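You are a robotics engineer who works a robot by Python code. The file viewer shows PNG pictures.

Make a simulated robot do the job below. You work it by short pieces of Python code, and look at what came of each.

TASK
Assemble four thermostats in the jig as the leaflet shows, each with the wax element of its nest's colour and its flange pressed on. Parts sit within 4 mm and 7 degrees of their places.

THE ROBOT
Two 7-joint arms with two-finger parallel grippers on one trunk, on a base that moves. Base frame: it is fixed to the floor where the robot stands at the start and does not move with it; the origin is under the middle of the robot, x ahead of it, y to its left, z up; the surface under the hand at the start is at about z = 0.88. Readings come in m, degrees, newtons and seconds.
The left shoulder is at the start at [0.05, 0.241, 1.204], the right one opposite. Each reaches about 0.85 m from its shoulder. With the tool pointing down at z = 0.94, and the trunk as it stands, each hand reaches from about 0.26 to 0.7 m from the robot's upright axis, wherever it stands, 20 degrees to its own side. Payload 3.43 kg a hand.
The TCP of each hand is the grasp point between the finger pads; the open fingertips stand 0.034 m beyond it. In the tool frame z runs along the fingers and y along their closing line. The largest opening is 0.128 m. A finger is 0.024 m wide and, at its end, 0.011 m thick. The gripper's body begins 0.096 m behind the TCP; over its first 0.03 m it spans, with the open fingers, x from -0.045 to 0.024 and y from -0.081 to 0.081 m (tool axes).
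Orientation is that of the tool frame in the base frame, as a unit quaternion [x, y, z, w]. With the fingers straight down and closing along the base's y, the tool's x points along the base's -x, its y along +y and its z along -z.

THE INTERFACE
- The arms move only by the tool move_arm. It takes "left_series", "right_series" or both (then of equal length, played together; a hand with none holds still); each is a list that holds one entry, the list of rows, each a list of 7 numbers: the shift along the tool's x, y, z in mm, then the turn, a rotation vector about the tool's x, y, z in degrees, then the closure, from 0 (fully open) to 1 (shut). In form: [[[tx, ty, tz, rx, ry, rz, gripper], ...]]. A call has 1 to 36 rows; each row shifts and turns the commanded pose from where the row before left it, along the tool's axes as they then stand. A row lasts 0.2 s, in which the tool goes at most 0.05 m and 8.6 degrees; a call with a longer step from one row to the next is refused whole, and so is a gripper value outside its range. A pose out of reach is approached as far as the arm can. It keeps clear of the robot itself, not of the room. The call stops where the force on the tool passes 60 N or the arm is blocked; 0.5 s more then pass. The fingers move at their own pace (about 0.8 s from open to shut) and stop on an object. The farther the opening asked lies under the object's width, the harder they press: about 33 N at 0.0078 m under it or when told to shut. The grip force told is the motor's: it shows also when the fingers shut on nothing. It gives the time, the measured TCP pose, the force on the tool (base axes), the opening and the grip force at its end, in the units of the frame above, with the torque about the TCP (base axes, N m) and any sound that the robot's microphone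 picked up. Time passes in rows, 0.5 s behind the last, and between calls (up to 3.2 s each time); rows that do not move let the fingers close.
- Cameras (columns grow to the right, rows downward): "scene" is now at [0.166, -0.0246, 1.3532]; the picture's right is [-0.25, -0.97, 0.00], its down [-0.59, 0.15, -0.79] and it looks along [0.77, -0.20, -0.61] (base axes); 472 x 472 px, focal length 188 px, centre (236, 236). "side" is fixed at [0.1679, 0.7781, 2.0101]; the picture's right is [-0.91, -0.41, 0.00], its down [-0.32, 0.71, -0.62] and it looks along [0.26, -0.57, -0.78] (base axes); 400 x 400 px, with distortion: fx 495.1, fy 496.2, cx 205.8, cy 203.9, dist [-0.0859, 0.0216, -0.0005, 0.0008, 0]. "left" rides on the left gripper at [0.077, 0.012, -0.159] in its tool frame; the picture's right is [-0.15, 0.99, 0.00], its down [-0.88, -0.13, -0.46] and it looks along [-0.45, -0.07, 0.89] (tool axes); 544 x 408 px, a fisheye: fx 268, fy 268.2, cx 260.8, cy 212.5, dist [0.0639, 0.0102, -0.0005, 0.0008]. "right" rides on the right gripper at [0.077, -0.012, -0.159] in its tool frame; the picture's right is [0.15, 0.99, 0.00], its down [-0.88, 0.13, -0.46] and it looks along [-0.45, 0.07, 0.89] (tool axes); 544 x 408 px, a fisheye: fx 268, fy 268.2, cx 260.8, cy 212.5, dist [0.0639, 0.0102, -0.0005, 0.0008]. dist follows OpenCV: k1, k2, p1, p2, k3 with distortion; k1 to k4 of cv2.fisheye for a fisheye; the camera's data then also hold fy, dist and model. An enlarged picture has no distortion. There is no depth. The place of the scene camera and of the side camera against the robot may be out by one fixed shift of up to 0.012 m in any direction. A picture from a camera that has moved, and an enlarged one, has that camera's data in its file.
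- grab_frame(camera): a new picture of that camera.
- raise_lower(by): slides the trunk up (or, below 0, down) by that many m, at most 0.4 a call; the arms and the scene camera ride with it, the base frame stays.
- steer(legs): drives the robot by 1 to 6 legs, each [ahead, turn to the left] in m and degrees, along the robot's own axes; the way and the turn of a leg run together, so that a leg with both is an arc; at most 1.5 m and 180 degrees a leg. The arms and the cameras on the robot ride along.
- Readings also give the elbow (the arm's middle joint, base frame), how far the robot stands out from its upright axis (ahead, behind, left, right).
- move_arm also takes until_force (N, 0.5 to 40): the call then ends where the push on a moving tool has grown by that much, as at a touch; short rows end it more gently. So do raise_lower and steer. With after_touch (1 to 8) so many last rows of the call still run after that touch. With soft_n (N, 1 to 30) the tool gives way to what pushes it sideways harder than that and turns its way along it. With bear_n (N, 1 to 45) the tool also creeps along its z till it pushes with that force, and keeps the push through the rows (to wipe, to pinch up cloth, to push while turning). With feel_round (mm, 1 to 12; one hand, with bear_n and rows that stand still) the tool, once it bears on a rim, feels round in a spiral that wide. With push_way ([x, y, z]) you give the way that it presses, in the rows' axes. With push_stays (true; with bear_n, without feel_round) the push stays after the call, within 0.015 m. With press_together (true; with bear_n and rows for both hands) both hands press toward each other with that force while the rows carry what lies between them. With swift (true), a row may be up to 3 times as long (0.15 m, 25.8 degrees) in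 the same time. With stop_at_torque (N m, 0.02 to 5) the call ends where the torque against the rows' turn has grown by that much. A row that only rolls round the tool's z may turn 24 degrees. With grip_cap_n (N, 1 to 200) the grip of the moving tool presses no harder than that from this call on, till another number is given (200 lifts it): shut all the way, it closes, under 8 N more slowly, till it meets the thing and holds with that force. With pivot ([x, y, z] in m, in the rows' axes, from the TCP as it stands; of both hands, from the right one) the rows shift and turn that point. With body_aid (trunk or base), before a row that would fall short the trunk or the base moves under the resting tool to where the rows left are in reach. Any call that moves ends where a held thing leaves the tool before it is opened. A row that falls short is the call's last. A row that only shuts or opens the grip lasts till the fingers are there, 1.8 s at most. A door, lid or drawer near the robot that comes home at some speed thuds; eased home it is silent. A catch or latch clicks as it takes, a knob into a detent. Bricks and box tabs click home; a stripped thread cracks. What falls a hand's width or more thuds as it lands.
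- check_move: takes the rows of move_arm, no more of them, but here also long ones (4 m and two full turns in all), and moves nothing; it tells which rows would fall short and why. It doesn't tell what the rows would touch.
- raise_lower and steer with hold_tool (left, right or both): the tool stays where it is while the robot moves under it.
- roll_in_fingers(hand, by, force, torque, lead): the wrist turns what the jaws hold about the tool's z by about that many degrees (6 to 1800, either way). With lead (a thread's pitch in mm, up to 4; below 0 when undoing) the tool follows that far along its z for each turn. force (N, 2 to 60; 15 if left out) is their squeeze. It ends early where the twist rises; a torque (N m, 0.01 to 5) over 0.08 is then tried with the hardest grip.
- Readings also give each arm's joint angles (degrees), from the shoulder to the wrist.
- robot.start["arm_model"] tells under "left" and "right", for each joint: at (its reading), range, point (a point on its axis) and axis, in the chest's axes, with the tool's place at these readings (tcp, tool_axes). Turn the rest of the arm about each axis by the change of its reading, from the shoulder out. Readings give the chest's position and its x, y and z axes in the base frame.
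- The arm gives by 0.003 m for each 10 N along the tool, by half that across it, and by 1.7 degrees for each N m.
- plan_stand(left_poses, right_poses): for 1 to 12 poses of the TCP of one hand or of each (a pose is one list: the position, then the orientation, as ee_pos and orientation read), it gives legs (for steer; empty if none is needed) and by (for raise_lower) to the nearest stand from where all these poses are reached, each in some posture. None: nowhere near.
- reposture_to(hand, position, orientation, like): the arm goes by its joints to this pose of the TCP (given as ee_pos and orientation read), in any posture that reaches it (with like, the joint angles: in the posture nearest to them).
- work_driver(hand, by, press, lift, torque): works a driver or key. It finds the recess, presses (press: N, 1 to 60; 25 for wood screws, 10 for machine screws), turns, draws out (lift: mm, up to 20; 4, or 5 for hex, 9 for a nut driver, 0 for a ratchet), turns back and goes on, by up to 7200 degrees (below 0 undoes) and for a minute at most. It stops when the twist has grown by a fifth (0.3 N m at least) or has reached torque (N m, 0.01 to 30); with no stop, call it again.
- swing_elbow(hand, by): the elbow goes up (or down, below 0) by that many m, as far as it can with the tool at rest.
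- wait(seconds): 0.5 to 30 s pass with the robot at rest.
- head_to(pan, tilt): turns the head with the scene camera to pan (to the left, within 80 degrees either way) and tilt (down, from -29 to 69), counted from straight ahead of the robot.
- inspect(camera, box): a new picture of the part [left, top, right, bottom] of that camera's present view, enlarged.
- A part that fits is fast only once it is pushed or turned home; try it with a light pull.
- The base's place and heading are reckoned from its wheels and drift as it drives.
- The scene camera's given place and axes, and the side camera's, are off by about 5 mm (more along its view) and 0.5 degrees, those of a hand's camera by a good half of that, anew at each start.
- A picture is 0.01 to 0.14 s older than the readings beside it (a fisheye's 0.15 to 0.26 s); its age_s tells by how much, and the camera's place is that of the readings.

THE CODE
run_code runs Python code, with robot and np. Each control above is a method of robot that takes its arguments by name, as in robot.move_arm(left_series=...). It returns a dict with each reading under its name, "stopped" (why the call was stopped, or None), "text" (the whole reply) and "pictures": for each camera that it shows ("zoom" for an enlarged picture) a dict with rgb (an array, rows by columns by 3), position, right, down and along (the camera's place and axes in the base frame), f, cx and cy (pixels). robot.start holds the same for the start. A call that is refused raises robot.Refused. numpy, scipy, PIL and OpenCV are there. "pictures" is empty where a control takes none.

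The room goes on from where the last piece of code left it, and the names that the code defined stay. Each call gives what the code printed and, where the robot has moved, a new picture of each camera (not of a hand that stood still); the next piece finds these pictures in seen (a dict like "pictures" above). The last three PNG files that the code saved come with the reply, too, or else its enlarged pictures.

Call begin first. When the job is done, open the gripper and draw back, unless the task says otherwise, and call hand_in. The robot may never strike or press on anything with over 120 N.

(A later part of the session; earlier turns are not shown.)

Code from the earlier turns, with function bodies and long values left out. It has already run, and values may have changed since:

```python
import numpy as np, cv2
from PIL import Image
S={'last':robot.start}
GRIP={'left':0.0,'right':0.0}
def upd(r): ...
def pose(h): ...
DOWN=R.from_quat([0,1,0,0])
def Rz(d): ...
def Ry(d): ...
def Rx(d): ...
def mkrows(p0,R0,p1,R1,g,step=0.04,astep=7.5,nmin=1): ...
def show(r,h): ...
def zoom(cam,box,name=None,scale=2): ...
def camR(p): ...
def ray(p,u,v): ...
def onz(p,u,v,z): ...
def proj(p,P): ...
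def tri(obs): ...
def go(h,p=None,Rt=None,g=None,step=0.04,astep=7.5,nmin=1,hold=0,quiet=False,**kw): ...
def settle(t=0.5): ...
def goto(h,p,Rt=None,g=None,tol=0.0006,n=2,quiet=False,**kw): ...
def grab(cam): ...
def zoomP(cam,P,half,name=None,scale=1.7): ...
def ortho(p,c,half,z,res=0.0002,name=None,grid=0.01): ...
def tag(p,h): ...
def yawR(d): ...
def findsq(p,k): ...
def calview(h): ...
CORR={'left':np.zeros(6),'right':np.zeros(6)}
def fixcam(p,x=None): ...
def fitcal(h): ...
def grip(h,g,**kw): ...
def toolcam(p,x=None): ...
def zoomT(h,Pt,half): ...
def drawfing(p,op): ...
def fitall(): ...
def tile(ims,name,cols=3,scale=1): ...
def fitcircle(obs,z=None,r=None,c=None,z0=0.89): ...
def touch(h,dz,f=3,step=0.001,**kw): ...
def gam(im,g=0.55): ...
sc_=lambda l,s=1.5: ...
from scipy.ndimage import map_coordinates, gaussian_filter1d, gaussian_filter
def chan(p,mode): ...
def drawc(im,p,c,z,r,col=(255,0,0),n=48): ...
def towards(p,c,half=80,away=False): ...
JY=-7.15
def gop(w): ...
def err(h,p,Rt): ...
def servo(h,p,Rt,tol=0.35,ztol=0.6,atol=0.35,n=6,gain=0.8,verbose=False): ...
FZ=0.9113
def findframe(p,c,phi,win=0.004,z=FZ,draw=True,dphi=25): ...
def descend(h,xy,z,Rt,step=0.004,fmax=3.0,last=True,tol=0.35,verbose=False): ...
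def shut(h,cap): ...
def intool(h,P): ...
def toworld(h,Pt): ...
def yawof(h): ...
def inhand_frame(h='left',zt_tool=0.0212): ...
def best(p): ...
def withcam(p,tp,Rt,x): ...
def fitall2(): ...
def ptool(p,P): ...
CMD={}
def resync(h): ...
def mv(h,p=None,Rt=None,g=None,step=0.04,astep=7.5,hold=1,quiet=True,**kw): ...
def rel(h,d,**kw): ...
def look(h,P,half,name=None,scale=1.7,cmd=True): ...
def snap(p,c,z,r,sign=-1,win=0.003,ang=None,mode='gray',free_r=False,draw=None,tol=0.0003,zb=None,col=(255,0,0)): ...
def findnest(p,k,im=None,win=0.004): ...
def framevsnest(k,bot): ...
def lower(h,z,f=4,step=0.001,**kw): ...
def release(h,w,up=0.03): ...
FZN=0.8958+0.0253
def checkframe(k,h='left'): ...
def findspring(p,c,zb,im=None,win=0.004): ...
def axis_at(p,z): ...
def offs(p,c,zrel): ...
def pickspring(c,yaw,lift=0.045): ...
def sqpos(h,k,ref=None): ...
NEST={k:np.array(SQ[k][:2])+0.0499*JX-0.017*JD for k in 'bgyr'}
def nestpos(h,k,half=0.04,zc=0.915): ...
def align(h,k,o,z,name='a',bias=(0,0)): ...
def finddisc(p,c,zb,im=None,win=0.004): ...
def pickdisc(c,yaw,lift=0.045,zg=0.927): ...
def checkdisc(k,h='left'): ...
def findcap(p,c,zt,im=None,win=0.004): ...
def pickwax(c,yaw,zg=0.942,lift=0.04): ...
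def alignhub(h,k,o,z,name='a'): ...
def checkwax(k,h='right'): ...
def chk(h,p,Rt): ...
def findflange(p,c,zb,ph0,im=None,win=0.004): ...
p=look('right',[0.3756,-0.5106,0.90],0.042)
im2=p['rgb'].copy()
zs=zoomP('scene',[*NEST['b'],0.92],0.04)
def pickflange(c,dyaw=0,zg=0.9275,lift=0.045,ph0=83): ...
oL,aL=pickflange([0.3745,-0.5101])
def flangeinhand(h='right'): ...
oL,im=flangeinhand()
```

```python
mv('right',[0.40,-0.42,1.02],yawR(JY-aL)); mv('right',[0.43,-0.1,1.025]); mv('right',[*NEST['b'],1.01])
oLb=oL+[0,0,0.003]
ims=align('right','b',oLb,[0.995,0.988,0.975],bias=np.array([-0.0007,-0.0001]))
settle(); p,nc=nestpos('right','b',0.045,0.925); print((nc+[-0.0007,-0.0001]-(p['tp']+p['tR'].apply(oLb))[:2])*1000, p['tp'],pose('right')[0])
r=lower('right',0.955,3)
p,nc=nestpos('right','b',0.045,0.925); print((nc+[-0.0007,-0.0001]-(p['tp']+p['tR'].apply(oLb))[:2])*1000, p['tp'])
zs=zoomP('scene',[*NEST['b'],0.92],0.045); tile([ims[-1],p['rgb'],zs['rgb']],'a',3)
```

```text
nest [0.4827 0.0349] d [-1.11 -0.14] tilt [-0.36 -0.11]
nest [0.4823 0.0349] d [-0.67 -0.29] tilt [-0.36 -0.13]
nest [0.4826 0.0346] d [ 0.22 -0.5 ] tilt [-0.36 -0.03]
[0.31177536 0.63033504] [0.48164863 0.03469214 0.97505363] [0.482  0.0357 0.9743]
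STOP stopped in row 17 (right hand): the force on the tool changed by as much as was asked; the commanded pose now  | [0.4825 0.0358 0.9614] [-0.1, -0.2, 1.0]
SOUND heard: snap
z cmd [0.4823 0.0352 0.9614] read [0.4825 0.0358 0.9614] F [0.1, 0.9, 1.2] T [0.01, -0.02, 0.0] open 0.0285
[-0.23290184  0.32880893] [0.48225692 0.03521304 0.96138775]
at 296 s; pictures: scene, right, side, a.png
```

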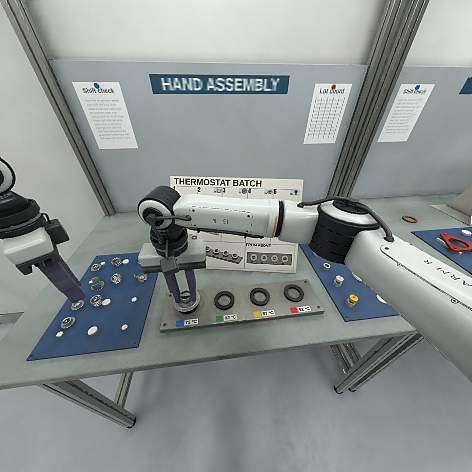

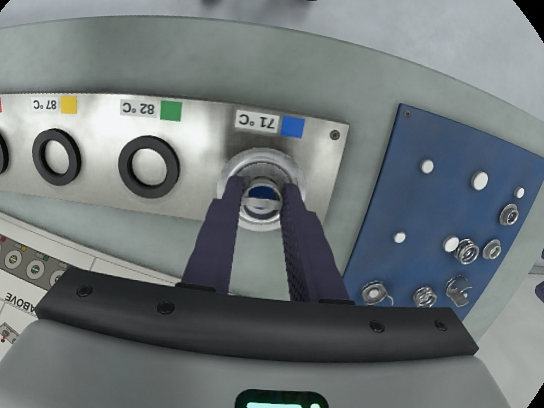

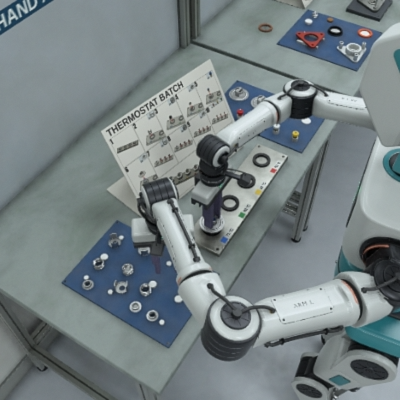

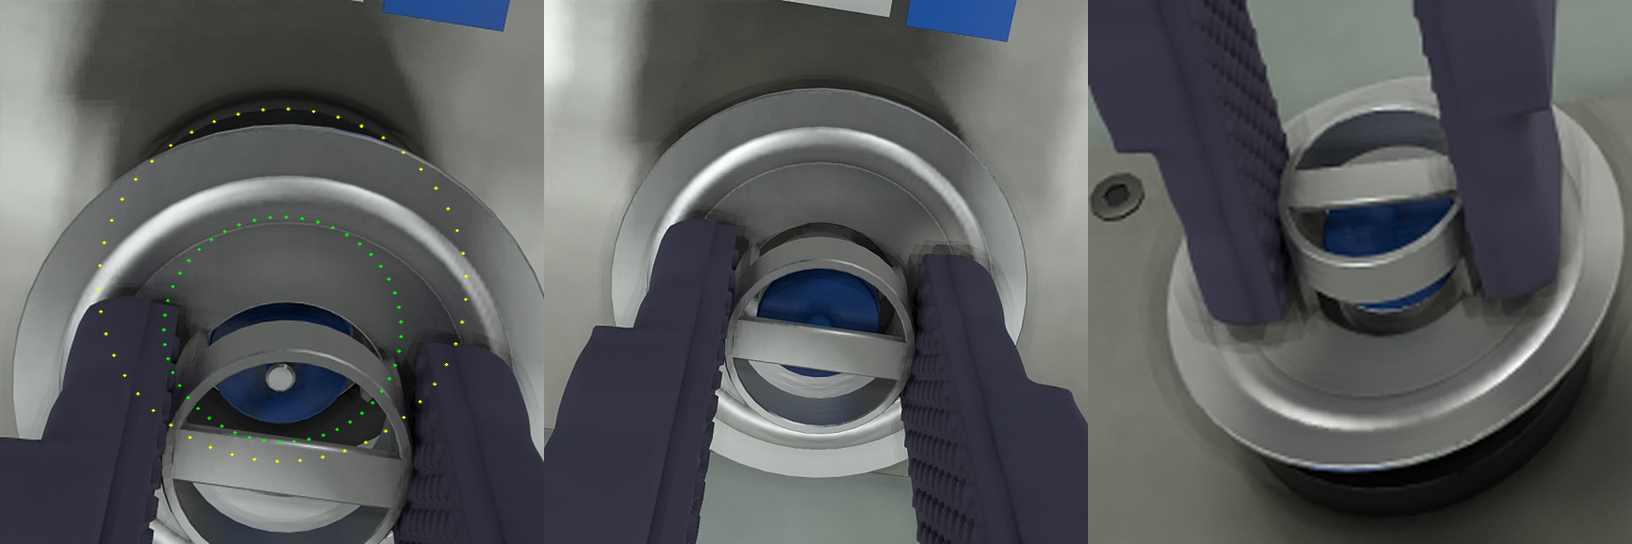

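```python
def press(h,f=15,n=10):
    z0=pose(h)[0][2]
    r=upd(robot.move_arm(**{h+'_series':[[[0,0,0,0,0,0,GRIP[h]]]*n]},bear_n=f)); show(r,h)
    print([l for l in r['text'].split('\n') if 'heard' in l or 'bear' in l or 'push' in l or 'crep' in l]); return r
r=press('right',15); print(r['text'][-700:])
resync('right'); show({},'right')
mv('left',[0.50,0.21,0.975],Rz(JY-90)*Ry(-52)*DOWN,g=0.3); settle()
pL0=look('left',[*NEST['b'],0.915],0.04); tile([pL0['rgb']],'a',1,1.4)
```

```text
right t 298.3 pos [0.4824, 0.0358, 0.9613] q [0.059, 0.998, 0.0, -0.002] F [-2.0, -1.0, 14.0] T [0.0, 0.08, -0.02] open 0.0285 gf 21.9 stop None
[]
35, 1.2671]
right_ee_pos: [0.4824, 0.0358, 0.9613]
right_orientation: [0.059, 0.998, 0.0, -0.002]
right_force: [-2.0, -1.0, 14.0]
right_mean force: [-0.96, -1.43, 13.33]
right_ft_torque: [0.0, 0.08, -0.02]
right_opening: 0.0285
right_grasp_force: 21.9
right_joint angles: [85.6, 3.2, -85.7, 72.9, -95.2, 92.7, -103.8]
right_elbow: [0.3597, -0.2369, 1.1825]
right joints allow a turn about the tool's z of: [280.0, -60.0]
trunk travel left (down, up): [-0.379, 0.022]
robot x, y, heading: [-0.0009, -0.0021, 0.0]
stands out: [0.566, 0.28, 0.521, 0.299]
chest position: [-0.001, 0.0009, 1.2077]
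chest axes: [[1.0, 0.0, 0.0014], [0.0, 1.0, 0.0003], [-0.0014, -0.0003, 1.0]]
head pan, tilt: [-14.4, 37.4]
right t 298.9 pos [0.4824, 0.0358, 0.9613] q [0.059, 0.998, 0.0, -0.002] F [-1.1, -2.2, 15.6] T [-0.01, 0.08, 0.01] open 0.0285 gf 21.6 stop None
at 302 s; pictures: scene, left, side, a.png
```

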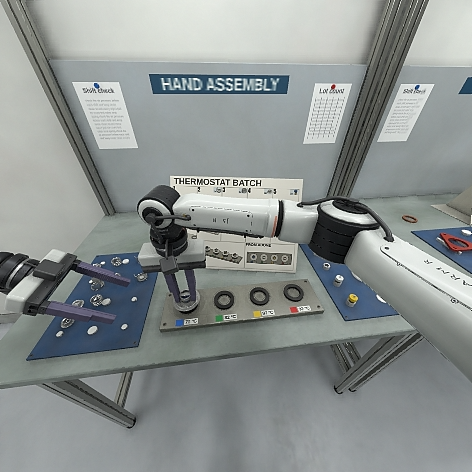

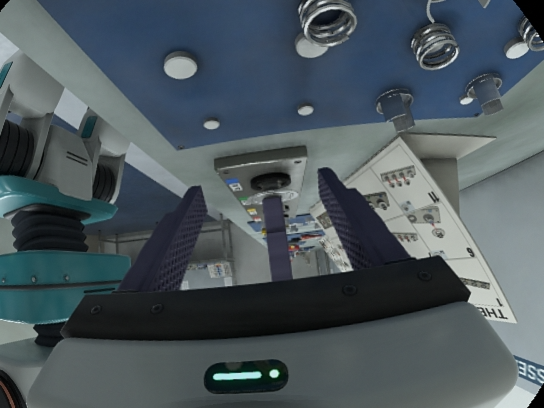

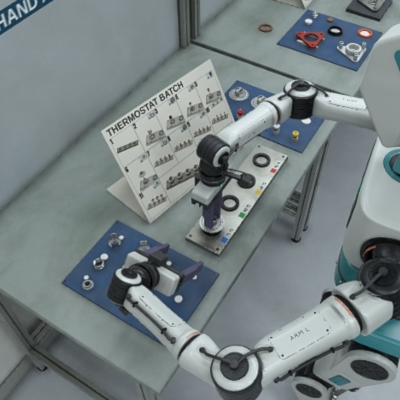

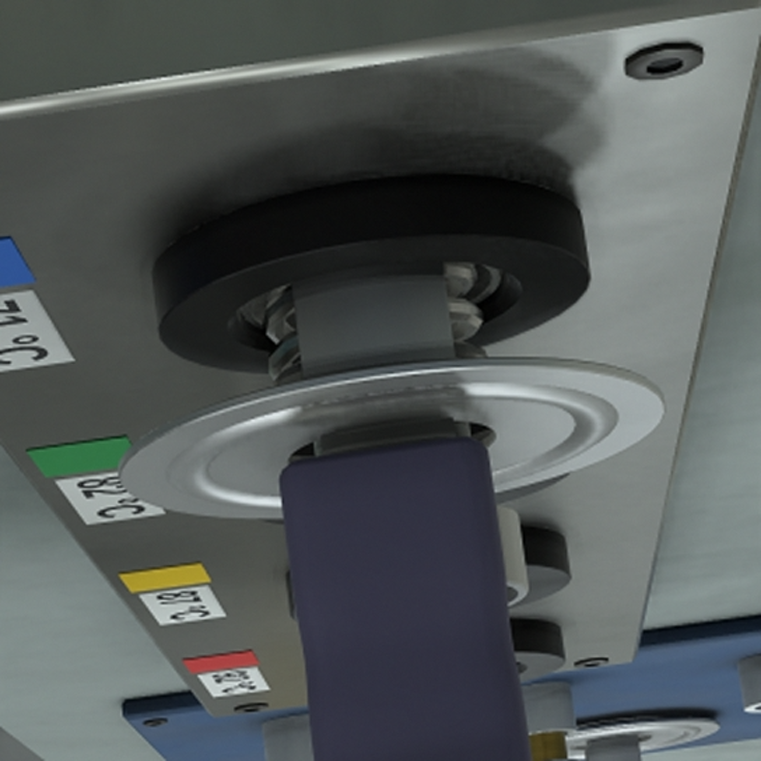

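```python
def unload(h):
    for i in range(8):
        f=settle()[h+'_force'][2]
        if f<1.5: break
        rel(h,[0,0,max(0.0012,f*0.00028)],step=0.002)
    resync(h); show({},h)
unload('right'); zseat=CMD['right'][0][2]
r=rel('right',[0,0,0.0045],step=0.001,until_force=5); settle(); show(r,'right')
pL1=look('left',[*NEST['b'],0.915],0.04); tile([gam(pL0['rgb'][::-1,::-1],0.7),gam(pL1['rgb'][::-1,::-1],0.7)],'a',2,1.3)
```

```text
OFF [ 0.4  0.1 -4.9] [ 0.2 -0.  -0.1] [-0.3, 0.8, 7.9] []
OFF [ 0.5  0.2 -6.9] [-0.   0.2 -0.1] [0.0, -0.4, 3.0] []
OFF [ 0.4 -0.1 -8.1] [ 0.2  0.1 -0.1] [1.7, 1.2, 2.5] []
OFF [ 0.6  0.  -9.2] [0.1 0.2 0.1] [0.8, 2.2, -1.1] []
right t 307.7 pos [0.4825, 0.035, 0.9628] q [0.059, 0.998, 0.0, -0.003] F [0.3, 0.6, -0.6] T [0.02, 0.0, -0.02] open 0.0285 gf 22.4 stop None
right t 309.6 pos [0.4821, 0.0347, 0.9668] q [0.06, 0.998, -0.001, -0.003] F [0.2, -0.3, -1.4] T [-0.02, -0.03, -0.01] open 0.0285 gf 22.3 stop None
at 310 s; pictures: scene, right, side, a.png
```

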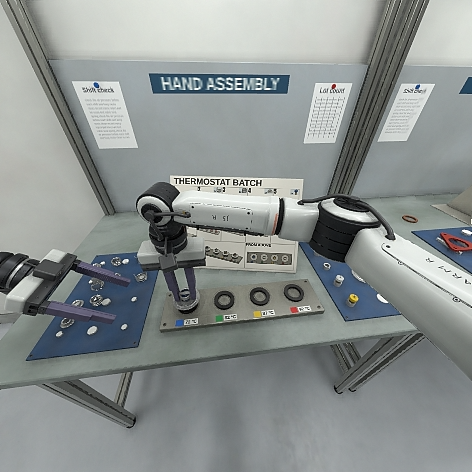

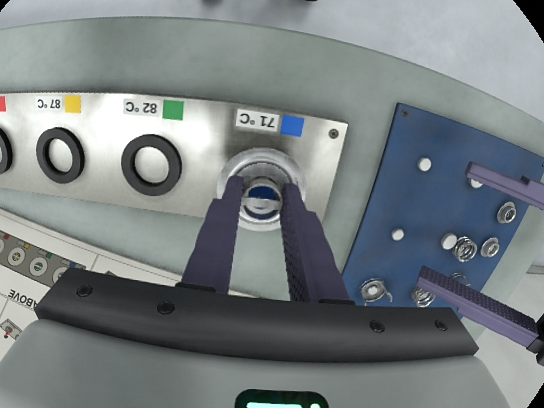

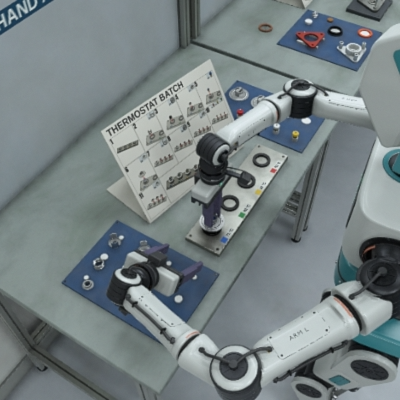

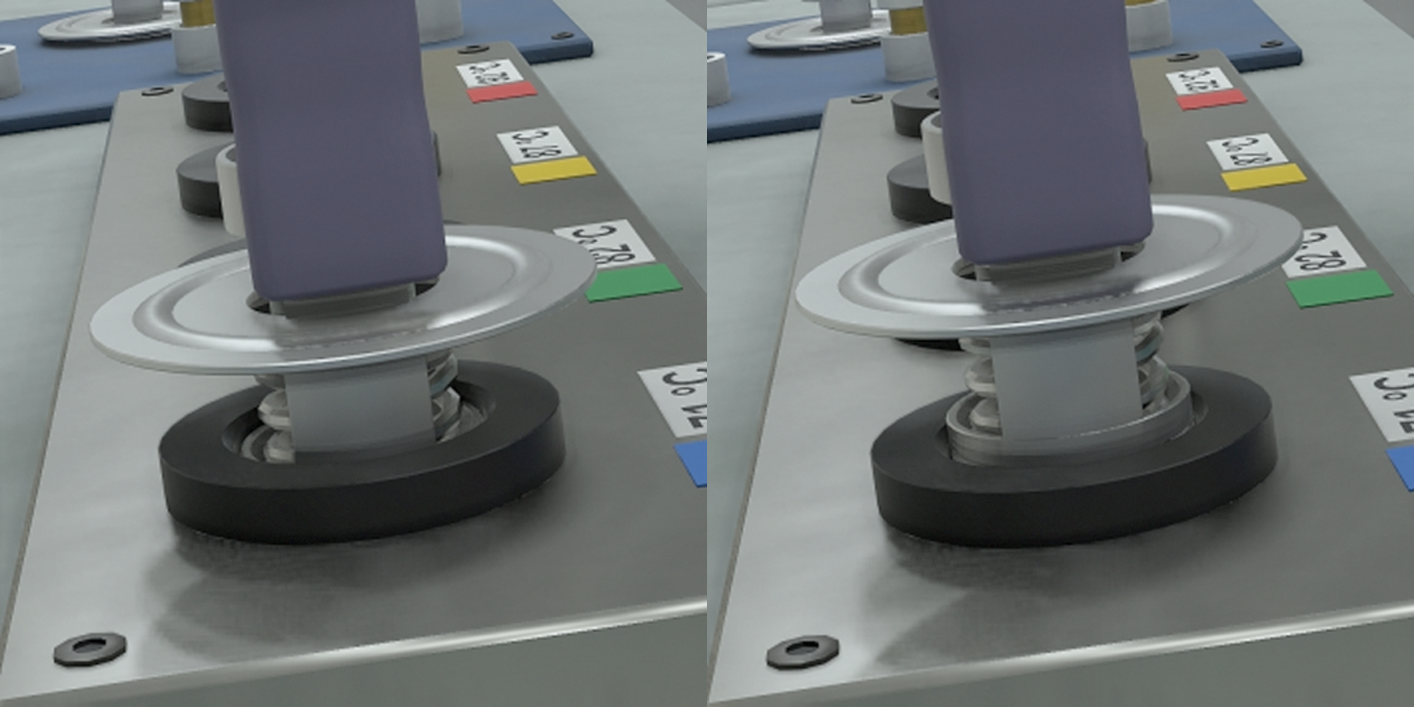

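```python
r=lower('right',0.957,3)
release('right',0.044,0.045)
def checkflange(k,h='right'):
    p,nc=nestpos(h,k,0.045,0.925); im=p['rgb'].copy()
    c1,r1,i1=snap(p,nc,0.9223,0.03465,0,win=0.002,draw=im,free_r=True)
    f=findflange(p,c1,0.9184,JY+90,None,0.0004)
    c2,r2,i2=snap(p,c1,0.9429,0.0132,0,win=0.0012,draw=im,col=(0,255,0))
    print(k,'plate',((c1-nc)*1000).round(2),round(r1*1000,2),i1,'ring',((c2-nc)*1000).round(2),i2,'bar err',round(f[4]-JY-90,2),f[5]); return im
im=checkflange('b')
pL2=look('left',[*NEST['b'],0.915],0.04); tile([im,gam(pL2['rgb'][::-1,::-1],0.7)],'a',2,1.2)
mv('right',[0.43,-0.1,1.03]); mv('right',[0.40,-0.44,1.06])
mv('left',[0.52,0.24,1.02],yawR(-75))
```

```text
STOP stopped in row 9 (right hand): the force on the tool changed by as much as was asked; the commanded pose now l | [0.4832 0.0349 0.9615] [1.1, -0.3, 0.5]
z cmd [0.4824 0.0348 0.9623] read [0.4832 0.0349 0.9615] F [0.1, 0.9, 0.4] T [-0.01, 0.03, 0.0] open 0.0285
b plate [-0.3  -0.64] 34.76 0.78 ring [-0.15 -0.56] 0.95 bar err 0.25 1.96
at 322 s; pictures: scene, right, left, side, a.png
```

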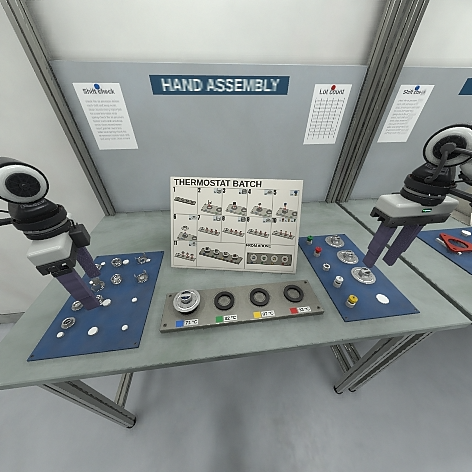

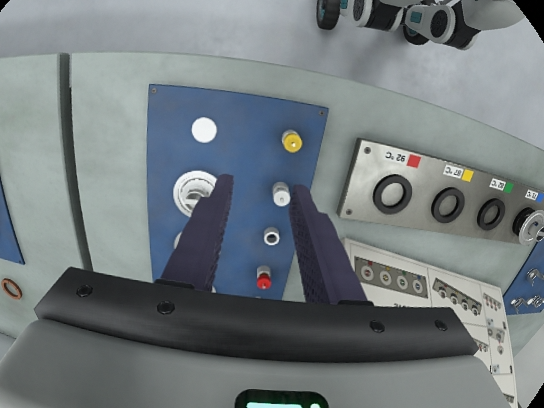

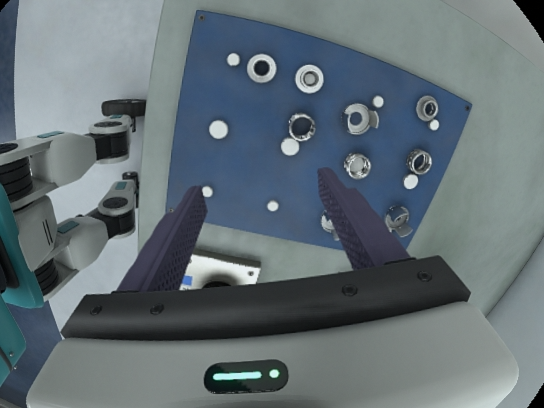

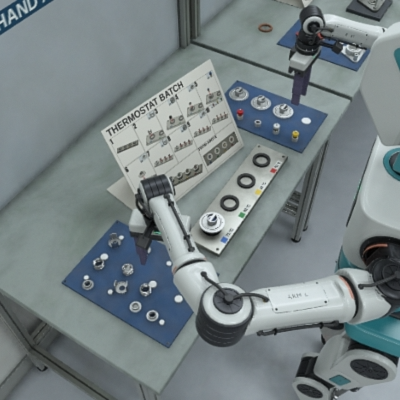

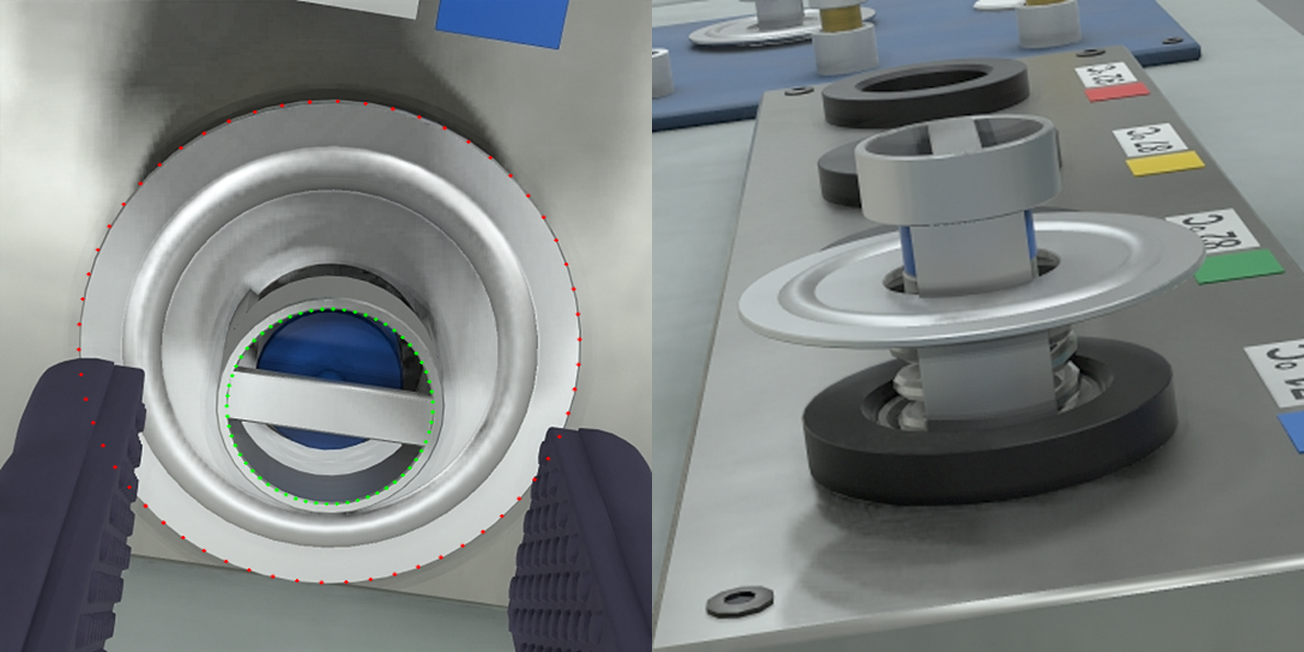

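```python
resync('left'); resync('right')
print(chk('left',[*NEST['r'],0.94],yawR(JY))); print(chk('left',[*NEST['r'],0.94],yawR(JY-90))); print(chk('left',[*NEST['r'],1.02],yawR(JY)))
def pickframe(c,phi,zg=0.9323,lift=0.05):
    h='left'; mv(h,[*c,0.965],yawR(phi-90),g=gop(0.046)); settle()
    p=look(h,[*c,0.90],0.035); c,phi,s,im0=findframe(p,c,phi); print('frame',c,phi,s,S['last']['left_joint angles'])
    tile([im0],'a',1); assert s>0.9
    mv(h,np.r_[CMD[h][0][:2]+offs(p,c,0.03),0.951],yawR(phi-90),step=0.01); settle()
    p=look(h,[*c,0.90],0.035); c,phi,s,im0=findframe(p,c,phi,0.002,dphi=6); d=offs(p,c,0.03); print('off',d*1000,phi,s)
    tile([im0],'a',1); assert s>0.9 and np.linalg.norm(d)<0.002
    mv(h,np.r_[CMD[h][0][:2]+d,0.948],yawR(phi-90),step=0.01)
    r=lower(h,zg,3,step=0.003); assert not r['stopped']
    p=look(h,[*c,0.90],0.035); c,phi,s,im1=findframe(p,c,phi,0.002,dphi=6); d=offs(p,c,0.03); print('off',d*1000,phi,s)
    tile([im0,im1],'a',2); assert np.linalg.norm(d)<0.002
    shut(h,12)
    r=rel(h,[0,0,0.012],step=0.003,until_force=6); assert not r['stopped']
    rel(h,[0,0,lift-0.012],step=0.015); settle()
    p=look(h,[*c,0.90+lift],0.035); zt=p['tp'][2]-(zg-FZ); c,ph,s,im2=findframe(p,c,phi,0.003,z=zt,dphi=8)
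    hc,hr,hi=snap(p,c,zt-0.0241,0.0077,0,win=0.0015,draw=im2,col=(0,255,255))
    y=p['tR'].apply([0,1,0]); a=(ph-np.degrees(np.arctan2(y[1],y[0]))+90)%180-90
    o=ptool(p,[*((c+hc)/2),zt-0.0253]); print('inhand',ptool(p,[*c,zt])*1000,ptool(p,[*hc,zt-0.0241])*1000,s,hi,'ang',a,S['last'][h+'_opening']); tile([im0,im1,im2],'a',3)
    return o,a
oF,aF=pickframe([0.620,0.299],18)
```

```text
left hand would fall short: row 5, 6 (row 5: the arm would meet the robot's body; short by 0.035 m and 5.0 degrees; no clear posture reaches the last pose from here; it does with the tool turned by [-30.0, 4.0, 0.0] degrees about the base axes; with body_aid the robot looks for a place from which the rows are in reach)
left hand would fall short: row 5, 6 (row 5: the arm would meet the robot's body; short by 0.032 m and 1.0 degrees; no clear posture reaches the last pose from here; it does with the tool turned by [-24.0, -18.0, 0.0] degrees about the base axes; with body_aid the robot looks for a place from which the rows are in reach)
left hand would fall short: row 5, 6 (row 5: the arm would meet the robot's body; short by 0.037 m and 5.0 degrees; no clear posture reaches the last pose from here; it does with the tool turned by [-30.0, 4.0, 0.0] degrees about the base axes; with body_aid the robot looks for a place from which the rows are in reach)
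frame [0.619   0.30015] 19.0 1.9 [92.9, 29.1, -99.8, 48.0, 97.7, -85.6, -53.8]
off [0.50613891 1.11638771] 19.0 1.84
z cmd [0.6195 0.3016 0.9323] read [0.6184 0.3005 0.9326] F [-0.6, -0.2, -0.5] T [-0.02, 0.02, 0.06] open 0.0456
off [0.24125015 0.0608262 ] 19.5 1.84
left t 333.6 pos [0.6183, 0.3006, 0.9326] q [0.584, 0.812, -0.002, 0.0] F [-0.6, 0.1, -0.3] T [0.0, 0.02, 0.01] open 0.0332 gf 10.3 stop None
inhand [-0.07865116 -0.0392317  21.0005923 ] [-0.1930961   0.07798141 45.10074139] 1.23 1.0 ang 0.07786479865475826 0.0332
at 336 s; pictures: scene, left, side, a.png
```

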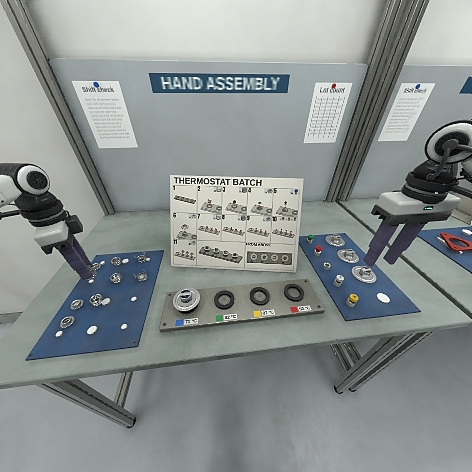

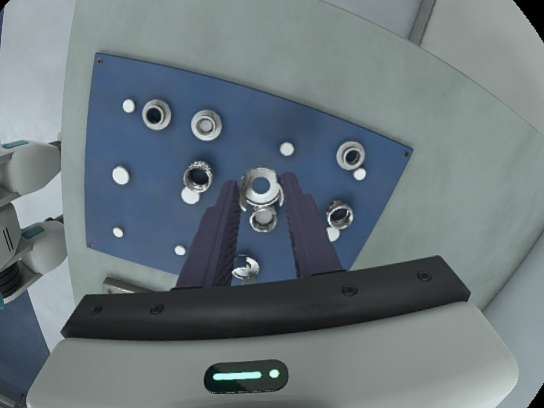

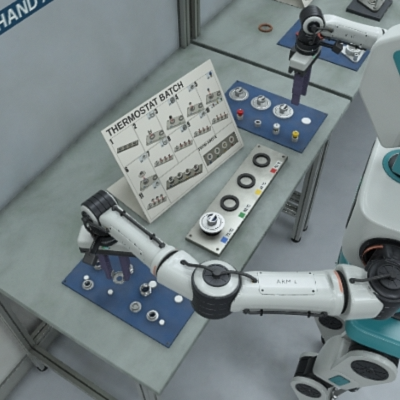

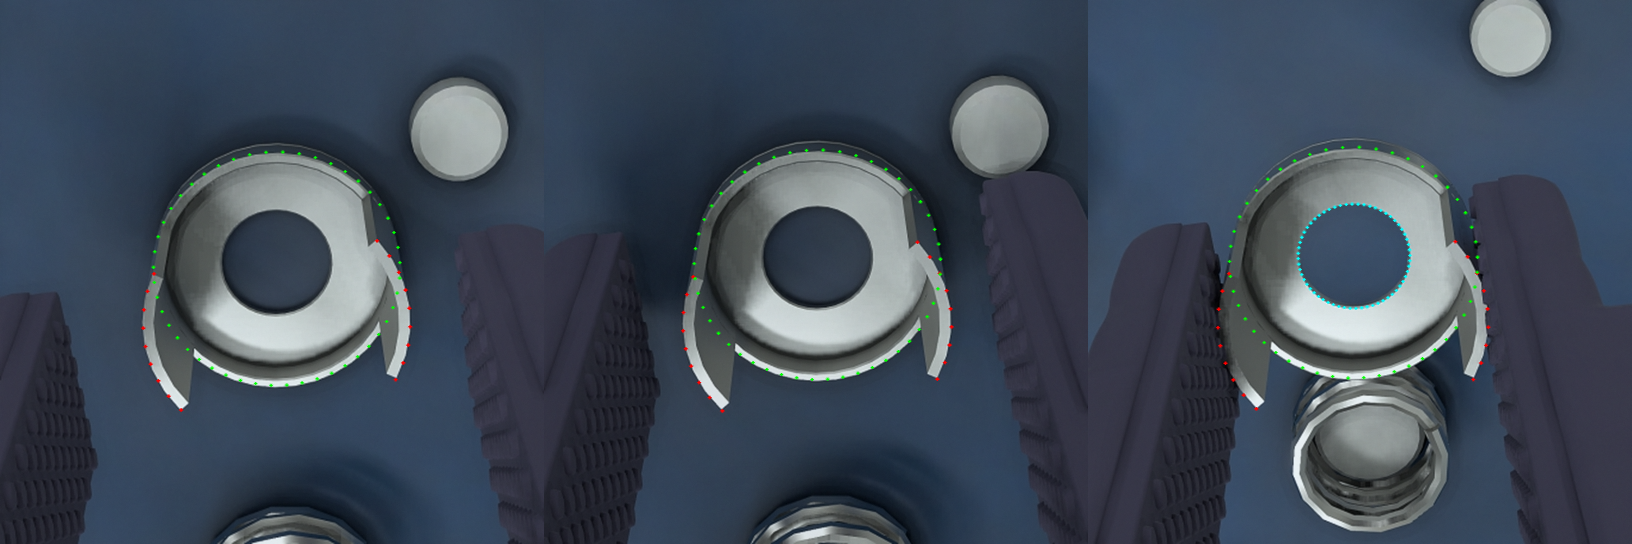

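```python
def P7(p,Rt): return [*map(float,p),*map(float,Rt.as_quat())]
LP=[P7([*NEST['r'],0.94],yawR(JY)),P7([*NEST['r'],1.02],yawR(JY)),P7([*NEST['r'],0.94],yawR(JY-90)),P7([0.705,0.329,0.927],yawR(-97)),P7([0.708,0.186,0.932],yawR(33)),P7([0.71,0.265,0.93],yawR(-97)),P7([0.705,0.329,1.02],yawR(-97))]
RP=[P7([*NEST['g'],0.96],yawR(JY)),P7([0.65,-0.438,0.942],yawR(83)),P7([0.63,-0.539,0.927],yawR(-7))]
print(robot.plan_stand(left_poses=LP,right_poses=RP)['text'])
print(robot.plan_stand(left_poses=LP)['text'])
def placeframe(k,o,a):
    h='left'
    mv(h,np.r_[CMD[h][0][:2],1.02]); mv(h,[0.50,0.12,1.02],yawR(JY-a)); mv(h,[*NEST[k],1.02]); mv(h,[*NEST[k],0.975],step=0.02)
    ims=align(h,k,o,[0.960,0.9545,0.952])
    r=lower(h,0.938,4)
    p=look(h,[*NEST[k],0.91],0.04); tile([ims[-1],p['rgb']],'a',2)
    assert r['stopped'] and CMD[h][0][2]<0.9445
    release(h,0.046,0.035); im=checkframe(k); tile([ims[-1],p['rgb'],im],'a',3)
placeframe('g',oF,aF)
```

```text
legs: [[0.0, -45.0], [0.2121, 0.0], [0.0, 30.0]]
by: 0.0
legs: [[0.0, -26.6], [0.1677, 0.0], [0.0, 11.6]]
by: 0.0
nest [ 0.4699 -0.0647] d [2.03 0.27] tilt [-0.35 -0.1 ]
nest [ 0.4715 -0.0635] d [-0.88  0.11] tilt [-0.26 -0.13]
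nest [ 0.4709 -0.065 ] d [0.22 0.07] tilt [-0.28 -0.11]
STOP stopped in row 15 (left hand): the force on the tool changed by as much as was asked; the commanded pose now l | [ 0.4704 -0.0645  0.9423] [-0.3, -0.4, -0.2]
z cmd [ 0.4704 -0.0639  0.9427] read [ 0.4703 -0.0645  0.9424] F [-0.8, 0.4, -0.4] T [0.0, -0.01, 0.02] open 0.0332
g frame-nest mm [ 0.15 -0.25] yaw err 0.5 1.69 nest [ 0.4702848 -0.0635962] 0.75
at 354 s; pictures: scene, left, side, a.png
```

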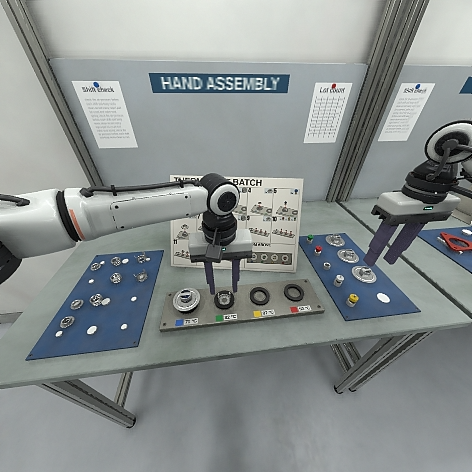

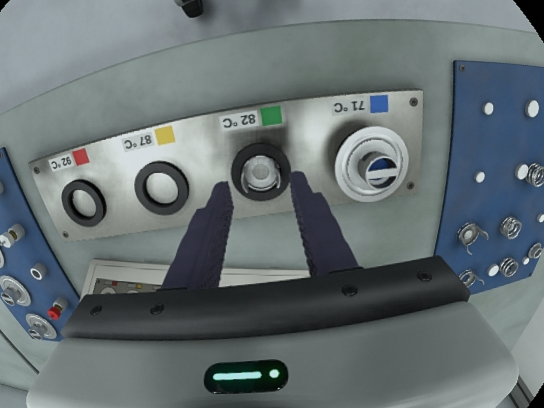

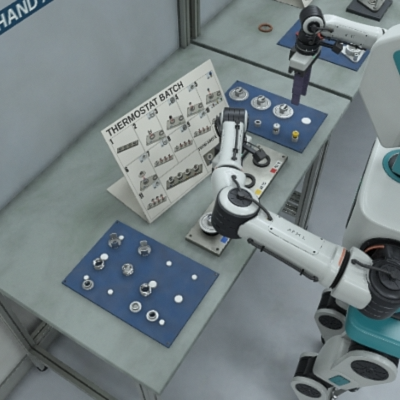

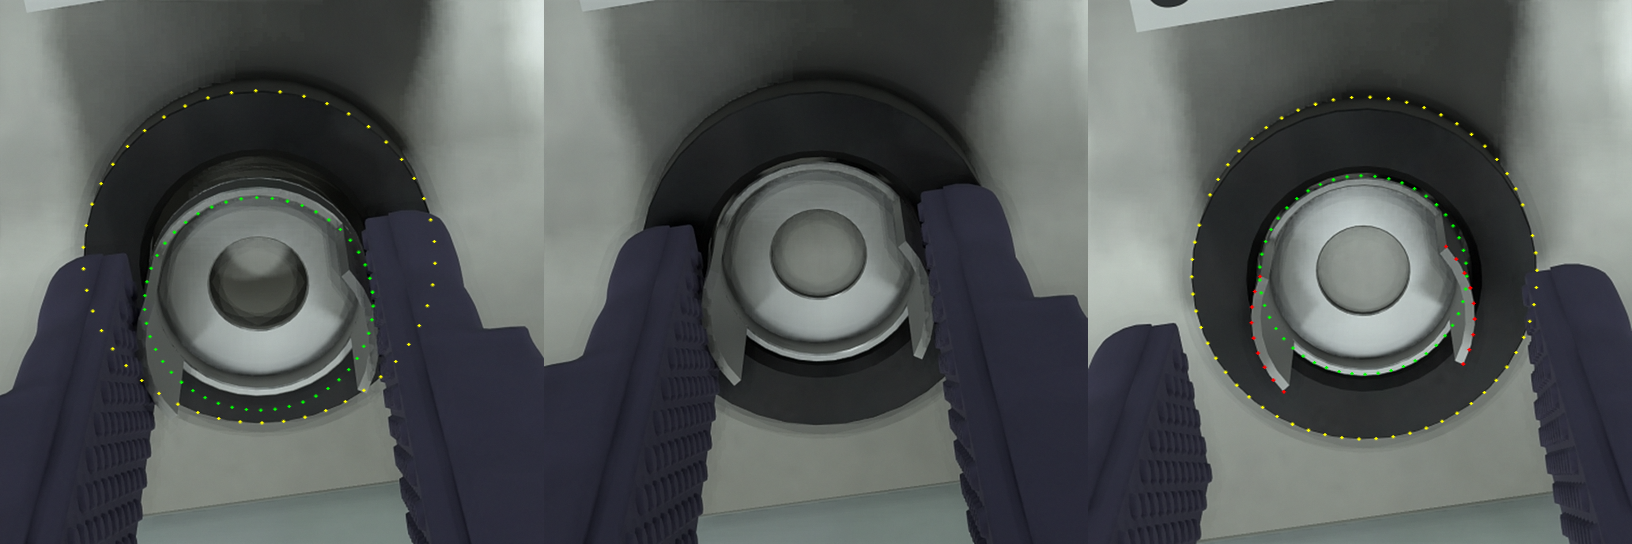

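```python
mv('left',np.r_[CMD['left'][0][:2],1.02]); mv('left',[0.52,0.14,1.02],yawR(15))
print(chk('left',[0.622,0.173,0.932],yawR(33))); print(chk('left',[*NEST['y'],0.94],yawR(JY)))
mv('left',[0.621,0.174,1.0],yawR(33))
oF,aF=pickframe([0.621,0.174],123)
```

```text
every row is in reach
left hand would fall short: row 4 (row 4: the arm would meet the robot's body; short by 0.02 m and 1.0 degrees; no clear posture reaches the last pose from here; it does with the base 0.1 m ahead and 0.0 to the left; it does with the tool turned by [-15.0, 2.0, 0.0] degrees about the base axes; with body_aid the robot looks for a place from which the rows are in reach)
frame [0.6213  0.17515] 122.75 1.47 [95.0, 15.9, -103.2, 47.5, 101.4, -84.6, 63.5]
off [-0.47229772  0.13987247] 123.25 1.43
z cmd [0.6207 0.1753 0.9323] read [0.6216 0.1746 0.9325] F [-0.8, 0.0, -0.4] T [-0.03, -0.02, 0.03] open 0.0457
off [-0.72557162 -0.32308959] 123.5 1.49
left t 365.9 pos [0.6216, 0.1745, 0.9325] q [-0.284, 0.959, 0.002, 0.001] F [0.2, -0.1, -0.2] T [0.01, 0.01, -0.01] open 0.033 gf 10.1 stop None
inhand [ 0.72197936 -0.16132768 20.99720143] [ 0.436956   -0.12131586 45.09853946] 0.44 0.94 ang 1.0278646237847795 0.033
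at 369 s; pictures: scene, left, side, a.png
```

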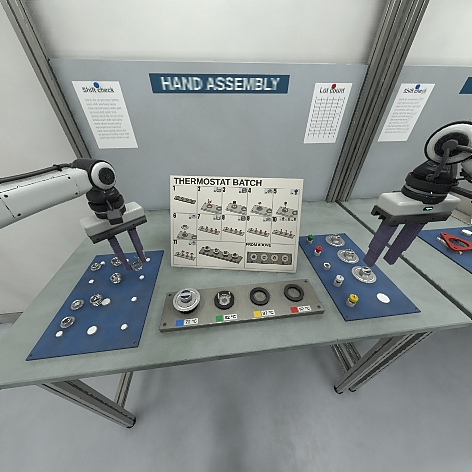

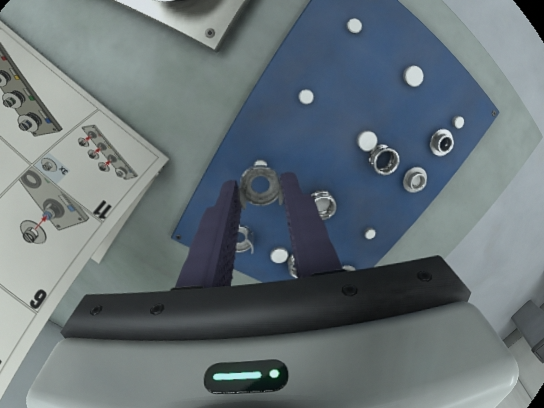

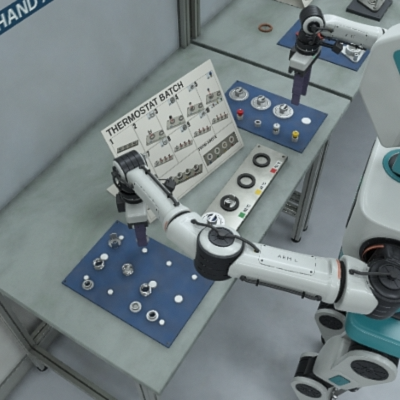

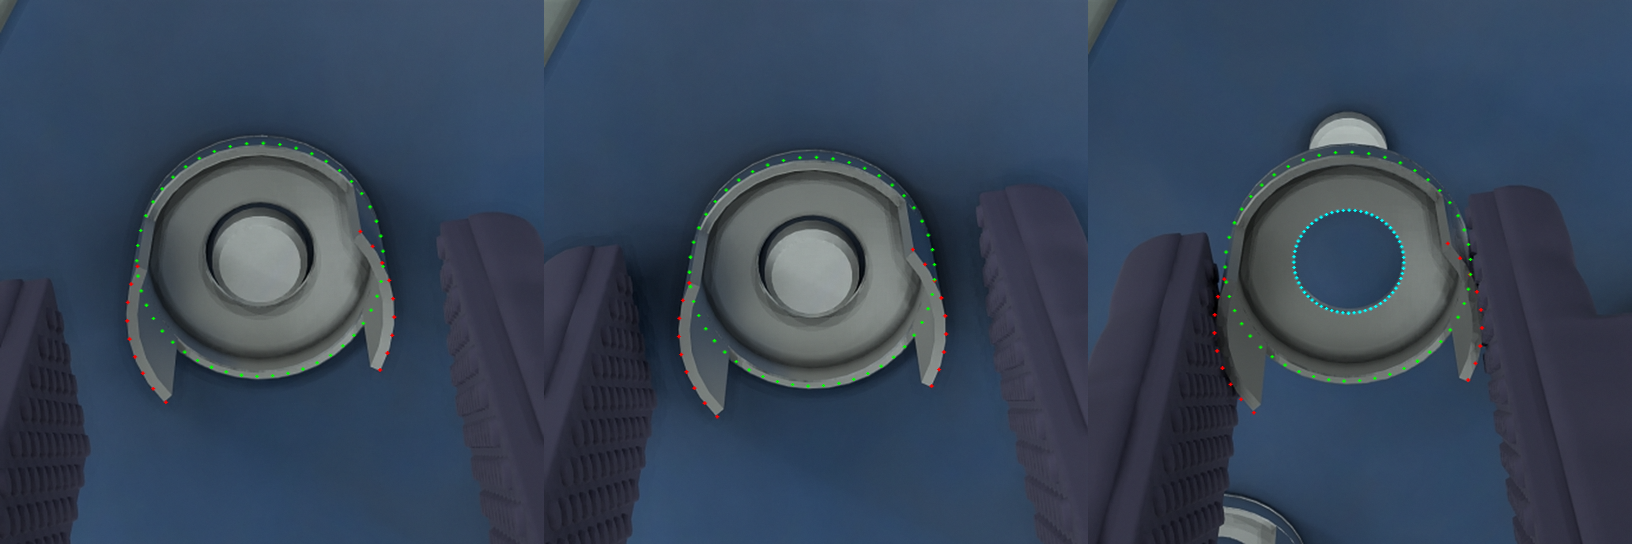

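```python
mv('left',np.r_[CMD['left'][0][:2],1.04]); mv('left',[0.45,0.2,1.08],yawR(-30)); mv('left',[0.35,0.2,1.10],yawR(-90))
mv('right',[0.34,-0.27,1.10],yawR(-7))
r=upd(robot.head_to(pan=0,tilt=69)); print(r['text'])
sc=grab('scene'); Image.fromarray(cv2.resize(sc['rgb'],None,fx=2,fy=2,interpolation=cv2.INTER_CUBIC)).save('a.png')
```

```text
t: 376.8
left_ee_pos: [0.351, 0.2001, 1.1005]
left_orientation: [0.709, 0.705, -0.001, 0.0]
left_force: [0.2, 0.0, 0.3]
left_ft_torque: [-0.02, 0.02, -0.02]
left_opening: 0.033
left_grasp_force: 9.8
left_joint angles: [110.4, 52.3, -86.8, 122.2, 111.1, -99.5, -18.2]
left_elbow: [0.2417, 0.4723, 1.2778]
right_ee_pos: [0.34, -0.2719, 1.0999]
right_orientation: [0.061, 0.998, 0.001, 0.001]
right_force: [0.3, -0.7, -0.3]
right_ft_torque: [0.01, 0.0, 0.01]
right_opening: 0.0436
right_grasp_force: 0.0
right_joint angles: [96.1, 65.1, -69.4, 124.7, -72.2, 109.5, -109.9]
right_elbow: [0.1948, -0.5154, 1.23]
trunk travel left (down, up): [-0.376, 0.025]
robot x, y, heading: [-0.0009, -0.0021, 0.0]
stands out: [0.416, 0.28, 0.534, 0.581]
chest position: [-0.0006, 0.0011, 1.2071]
chest axes: [[1.0, 0.0, 0.0], [0.0, 1.0, 0.0], [0.0, 0.0, 1.0]]
head pan, tilt: [0.1, 68.8]
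at 377 s; pictures: scene, right, left, side, a.png
```

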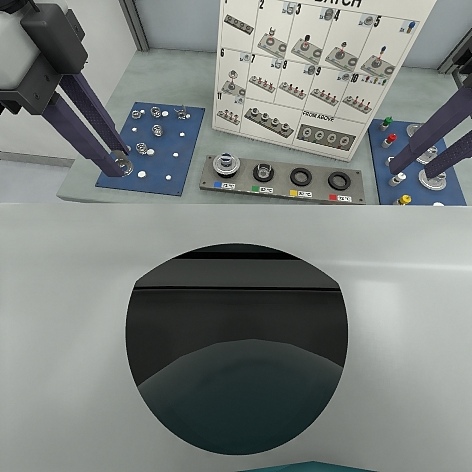

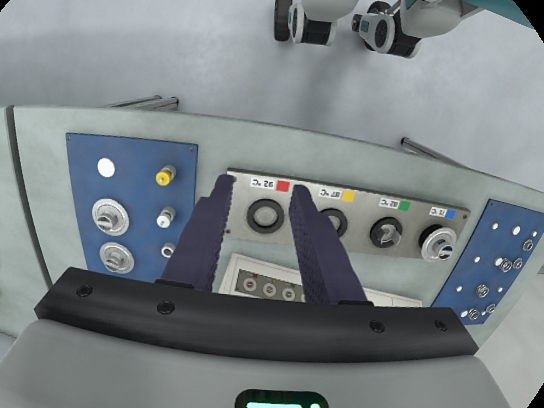

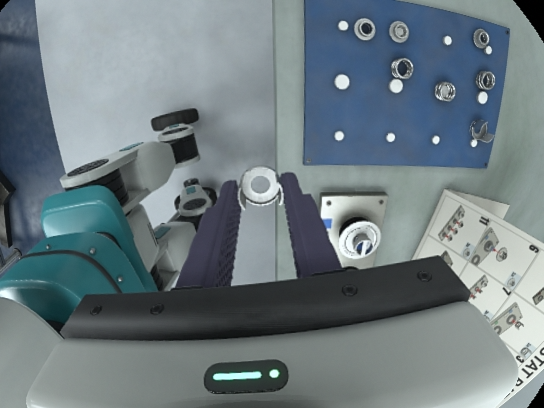

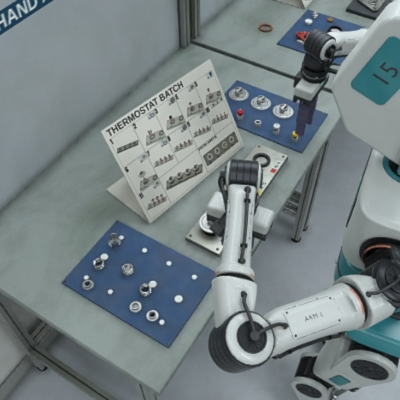

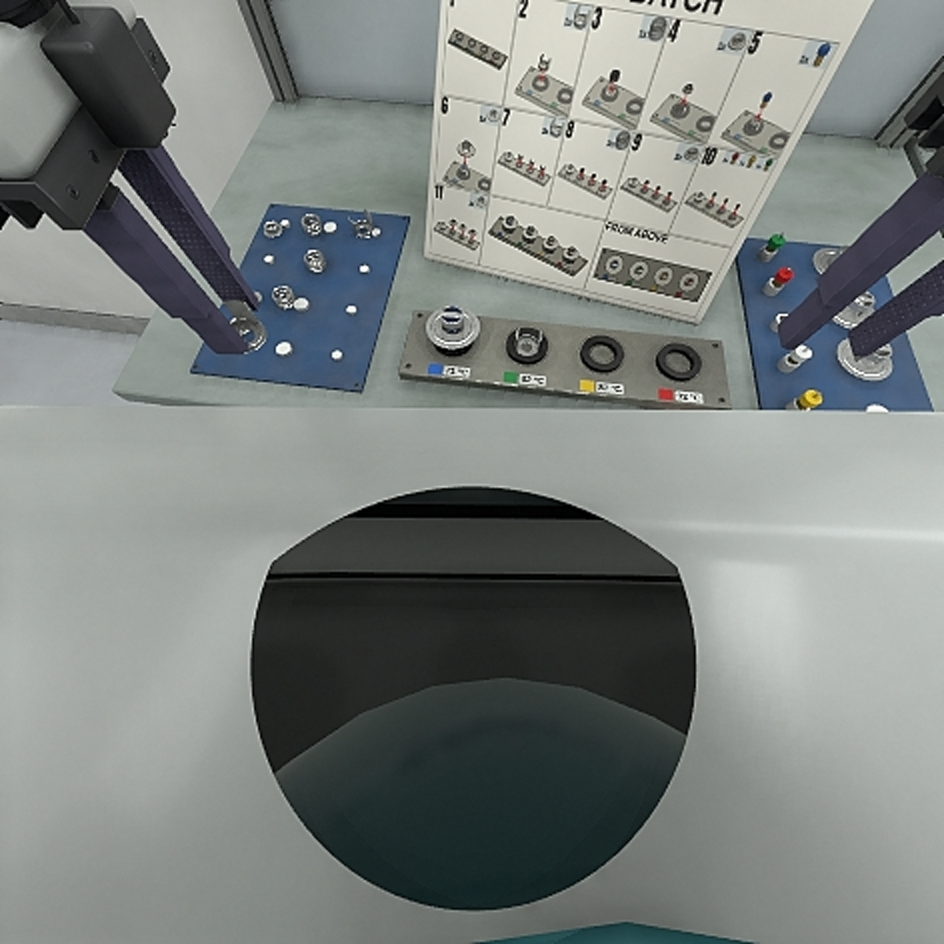

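```python
upd(robot.head_to(pan=0,tilt=38))
pl=grab('left'); pr=grab('right')
def ony(p,u,v,y):
    d=ray(p,u,v); o=np.array(p['position']); return o+d*(y-o[1])/d[1]
for uv in [(110,190),(127,215),(130,240),(150,275),(40,292),(60,300),(172,150),(190,265)]: print(uv,ony(pl,*uv,0.0).round(3),ony(pl,*uv,0.1).round(3))
print('wheel L',onz(pl,198,115,0.1).round(3),'wheel R',onz(pl,215,195,0.1).round(3),onz(pr,280,40,0.1).round(3),onz(pr,385,55,0.1).round(3))
print('edge',[onz(pl,277,v,0.88).round(3) for v in (10,150,270)],[onz(pr,*uv,0.88).round(3) for uv in [(100,108),(300,130),(500,175)]])
print('legs',onz(pr,178,103,0.0).round(3),onz(pr,403,143,0.0).round(3))
Image.fromarray(cv2.resize(pl['rgb'],None,fx=2,fy=2,interpolation=cv2.INTER_CUBIC)).save('a.png')
```

```text
(110, 190) [-0.308  0.     0.321] [-0.067  0.1    0.659]
(127, 215) [-0.079  0.     0.608] [0.08  0.1   0.842]
(130, 240) [0.005 0.    0.76 ] [0.133 0.1   0.939]
(150, 275) [0.114 0.    0.9  ] [0.203 0.1   1.029]
(40, 292) [-0.15   0.     0.937] [0.034 0.1   1.053]
(60, 300) [-0.069  0.     0.961] [0.086 0.1   1.068]
(172, 150) [-0.213  0.    -0.259] [-0.006  0.1    0.287]
(190, 265) [0.189 0.    0.88 ] [0.251 0.1   1.017]
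wheel L [0.077 0.195 0.1  ] wheel R [ 0.071 -0.183  0.1  ] [ 0.081 -0.202  0.1  ] [0.095 0.247 0.1  ]
edge [array([0.397, 0.373, 0.88 ]), array([0.37 , 0.183, 0.88 ]), array([ 0.344, -0.033,  0.88 ])] [array([ 0.288, -0.514,  0.88 ]), array([ 0.325, -0.217,  0.88 ]), array([0.366, 0.175, 0.88 ])]
legs [ 0.348 -0.655  0.   ] [0.492 0.456 0.   ]
at 378 s; pictures: scene, side, a.png
```

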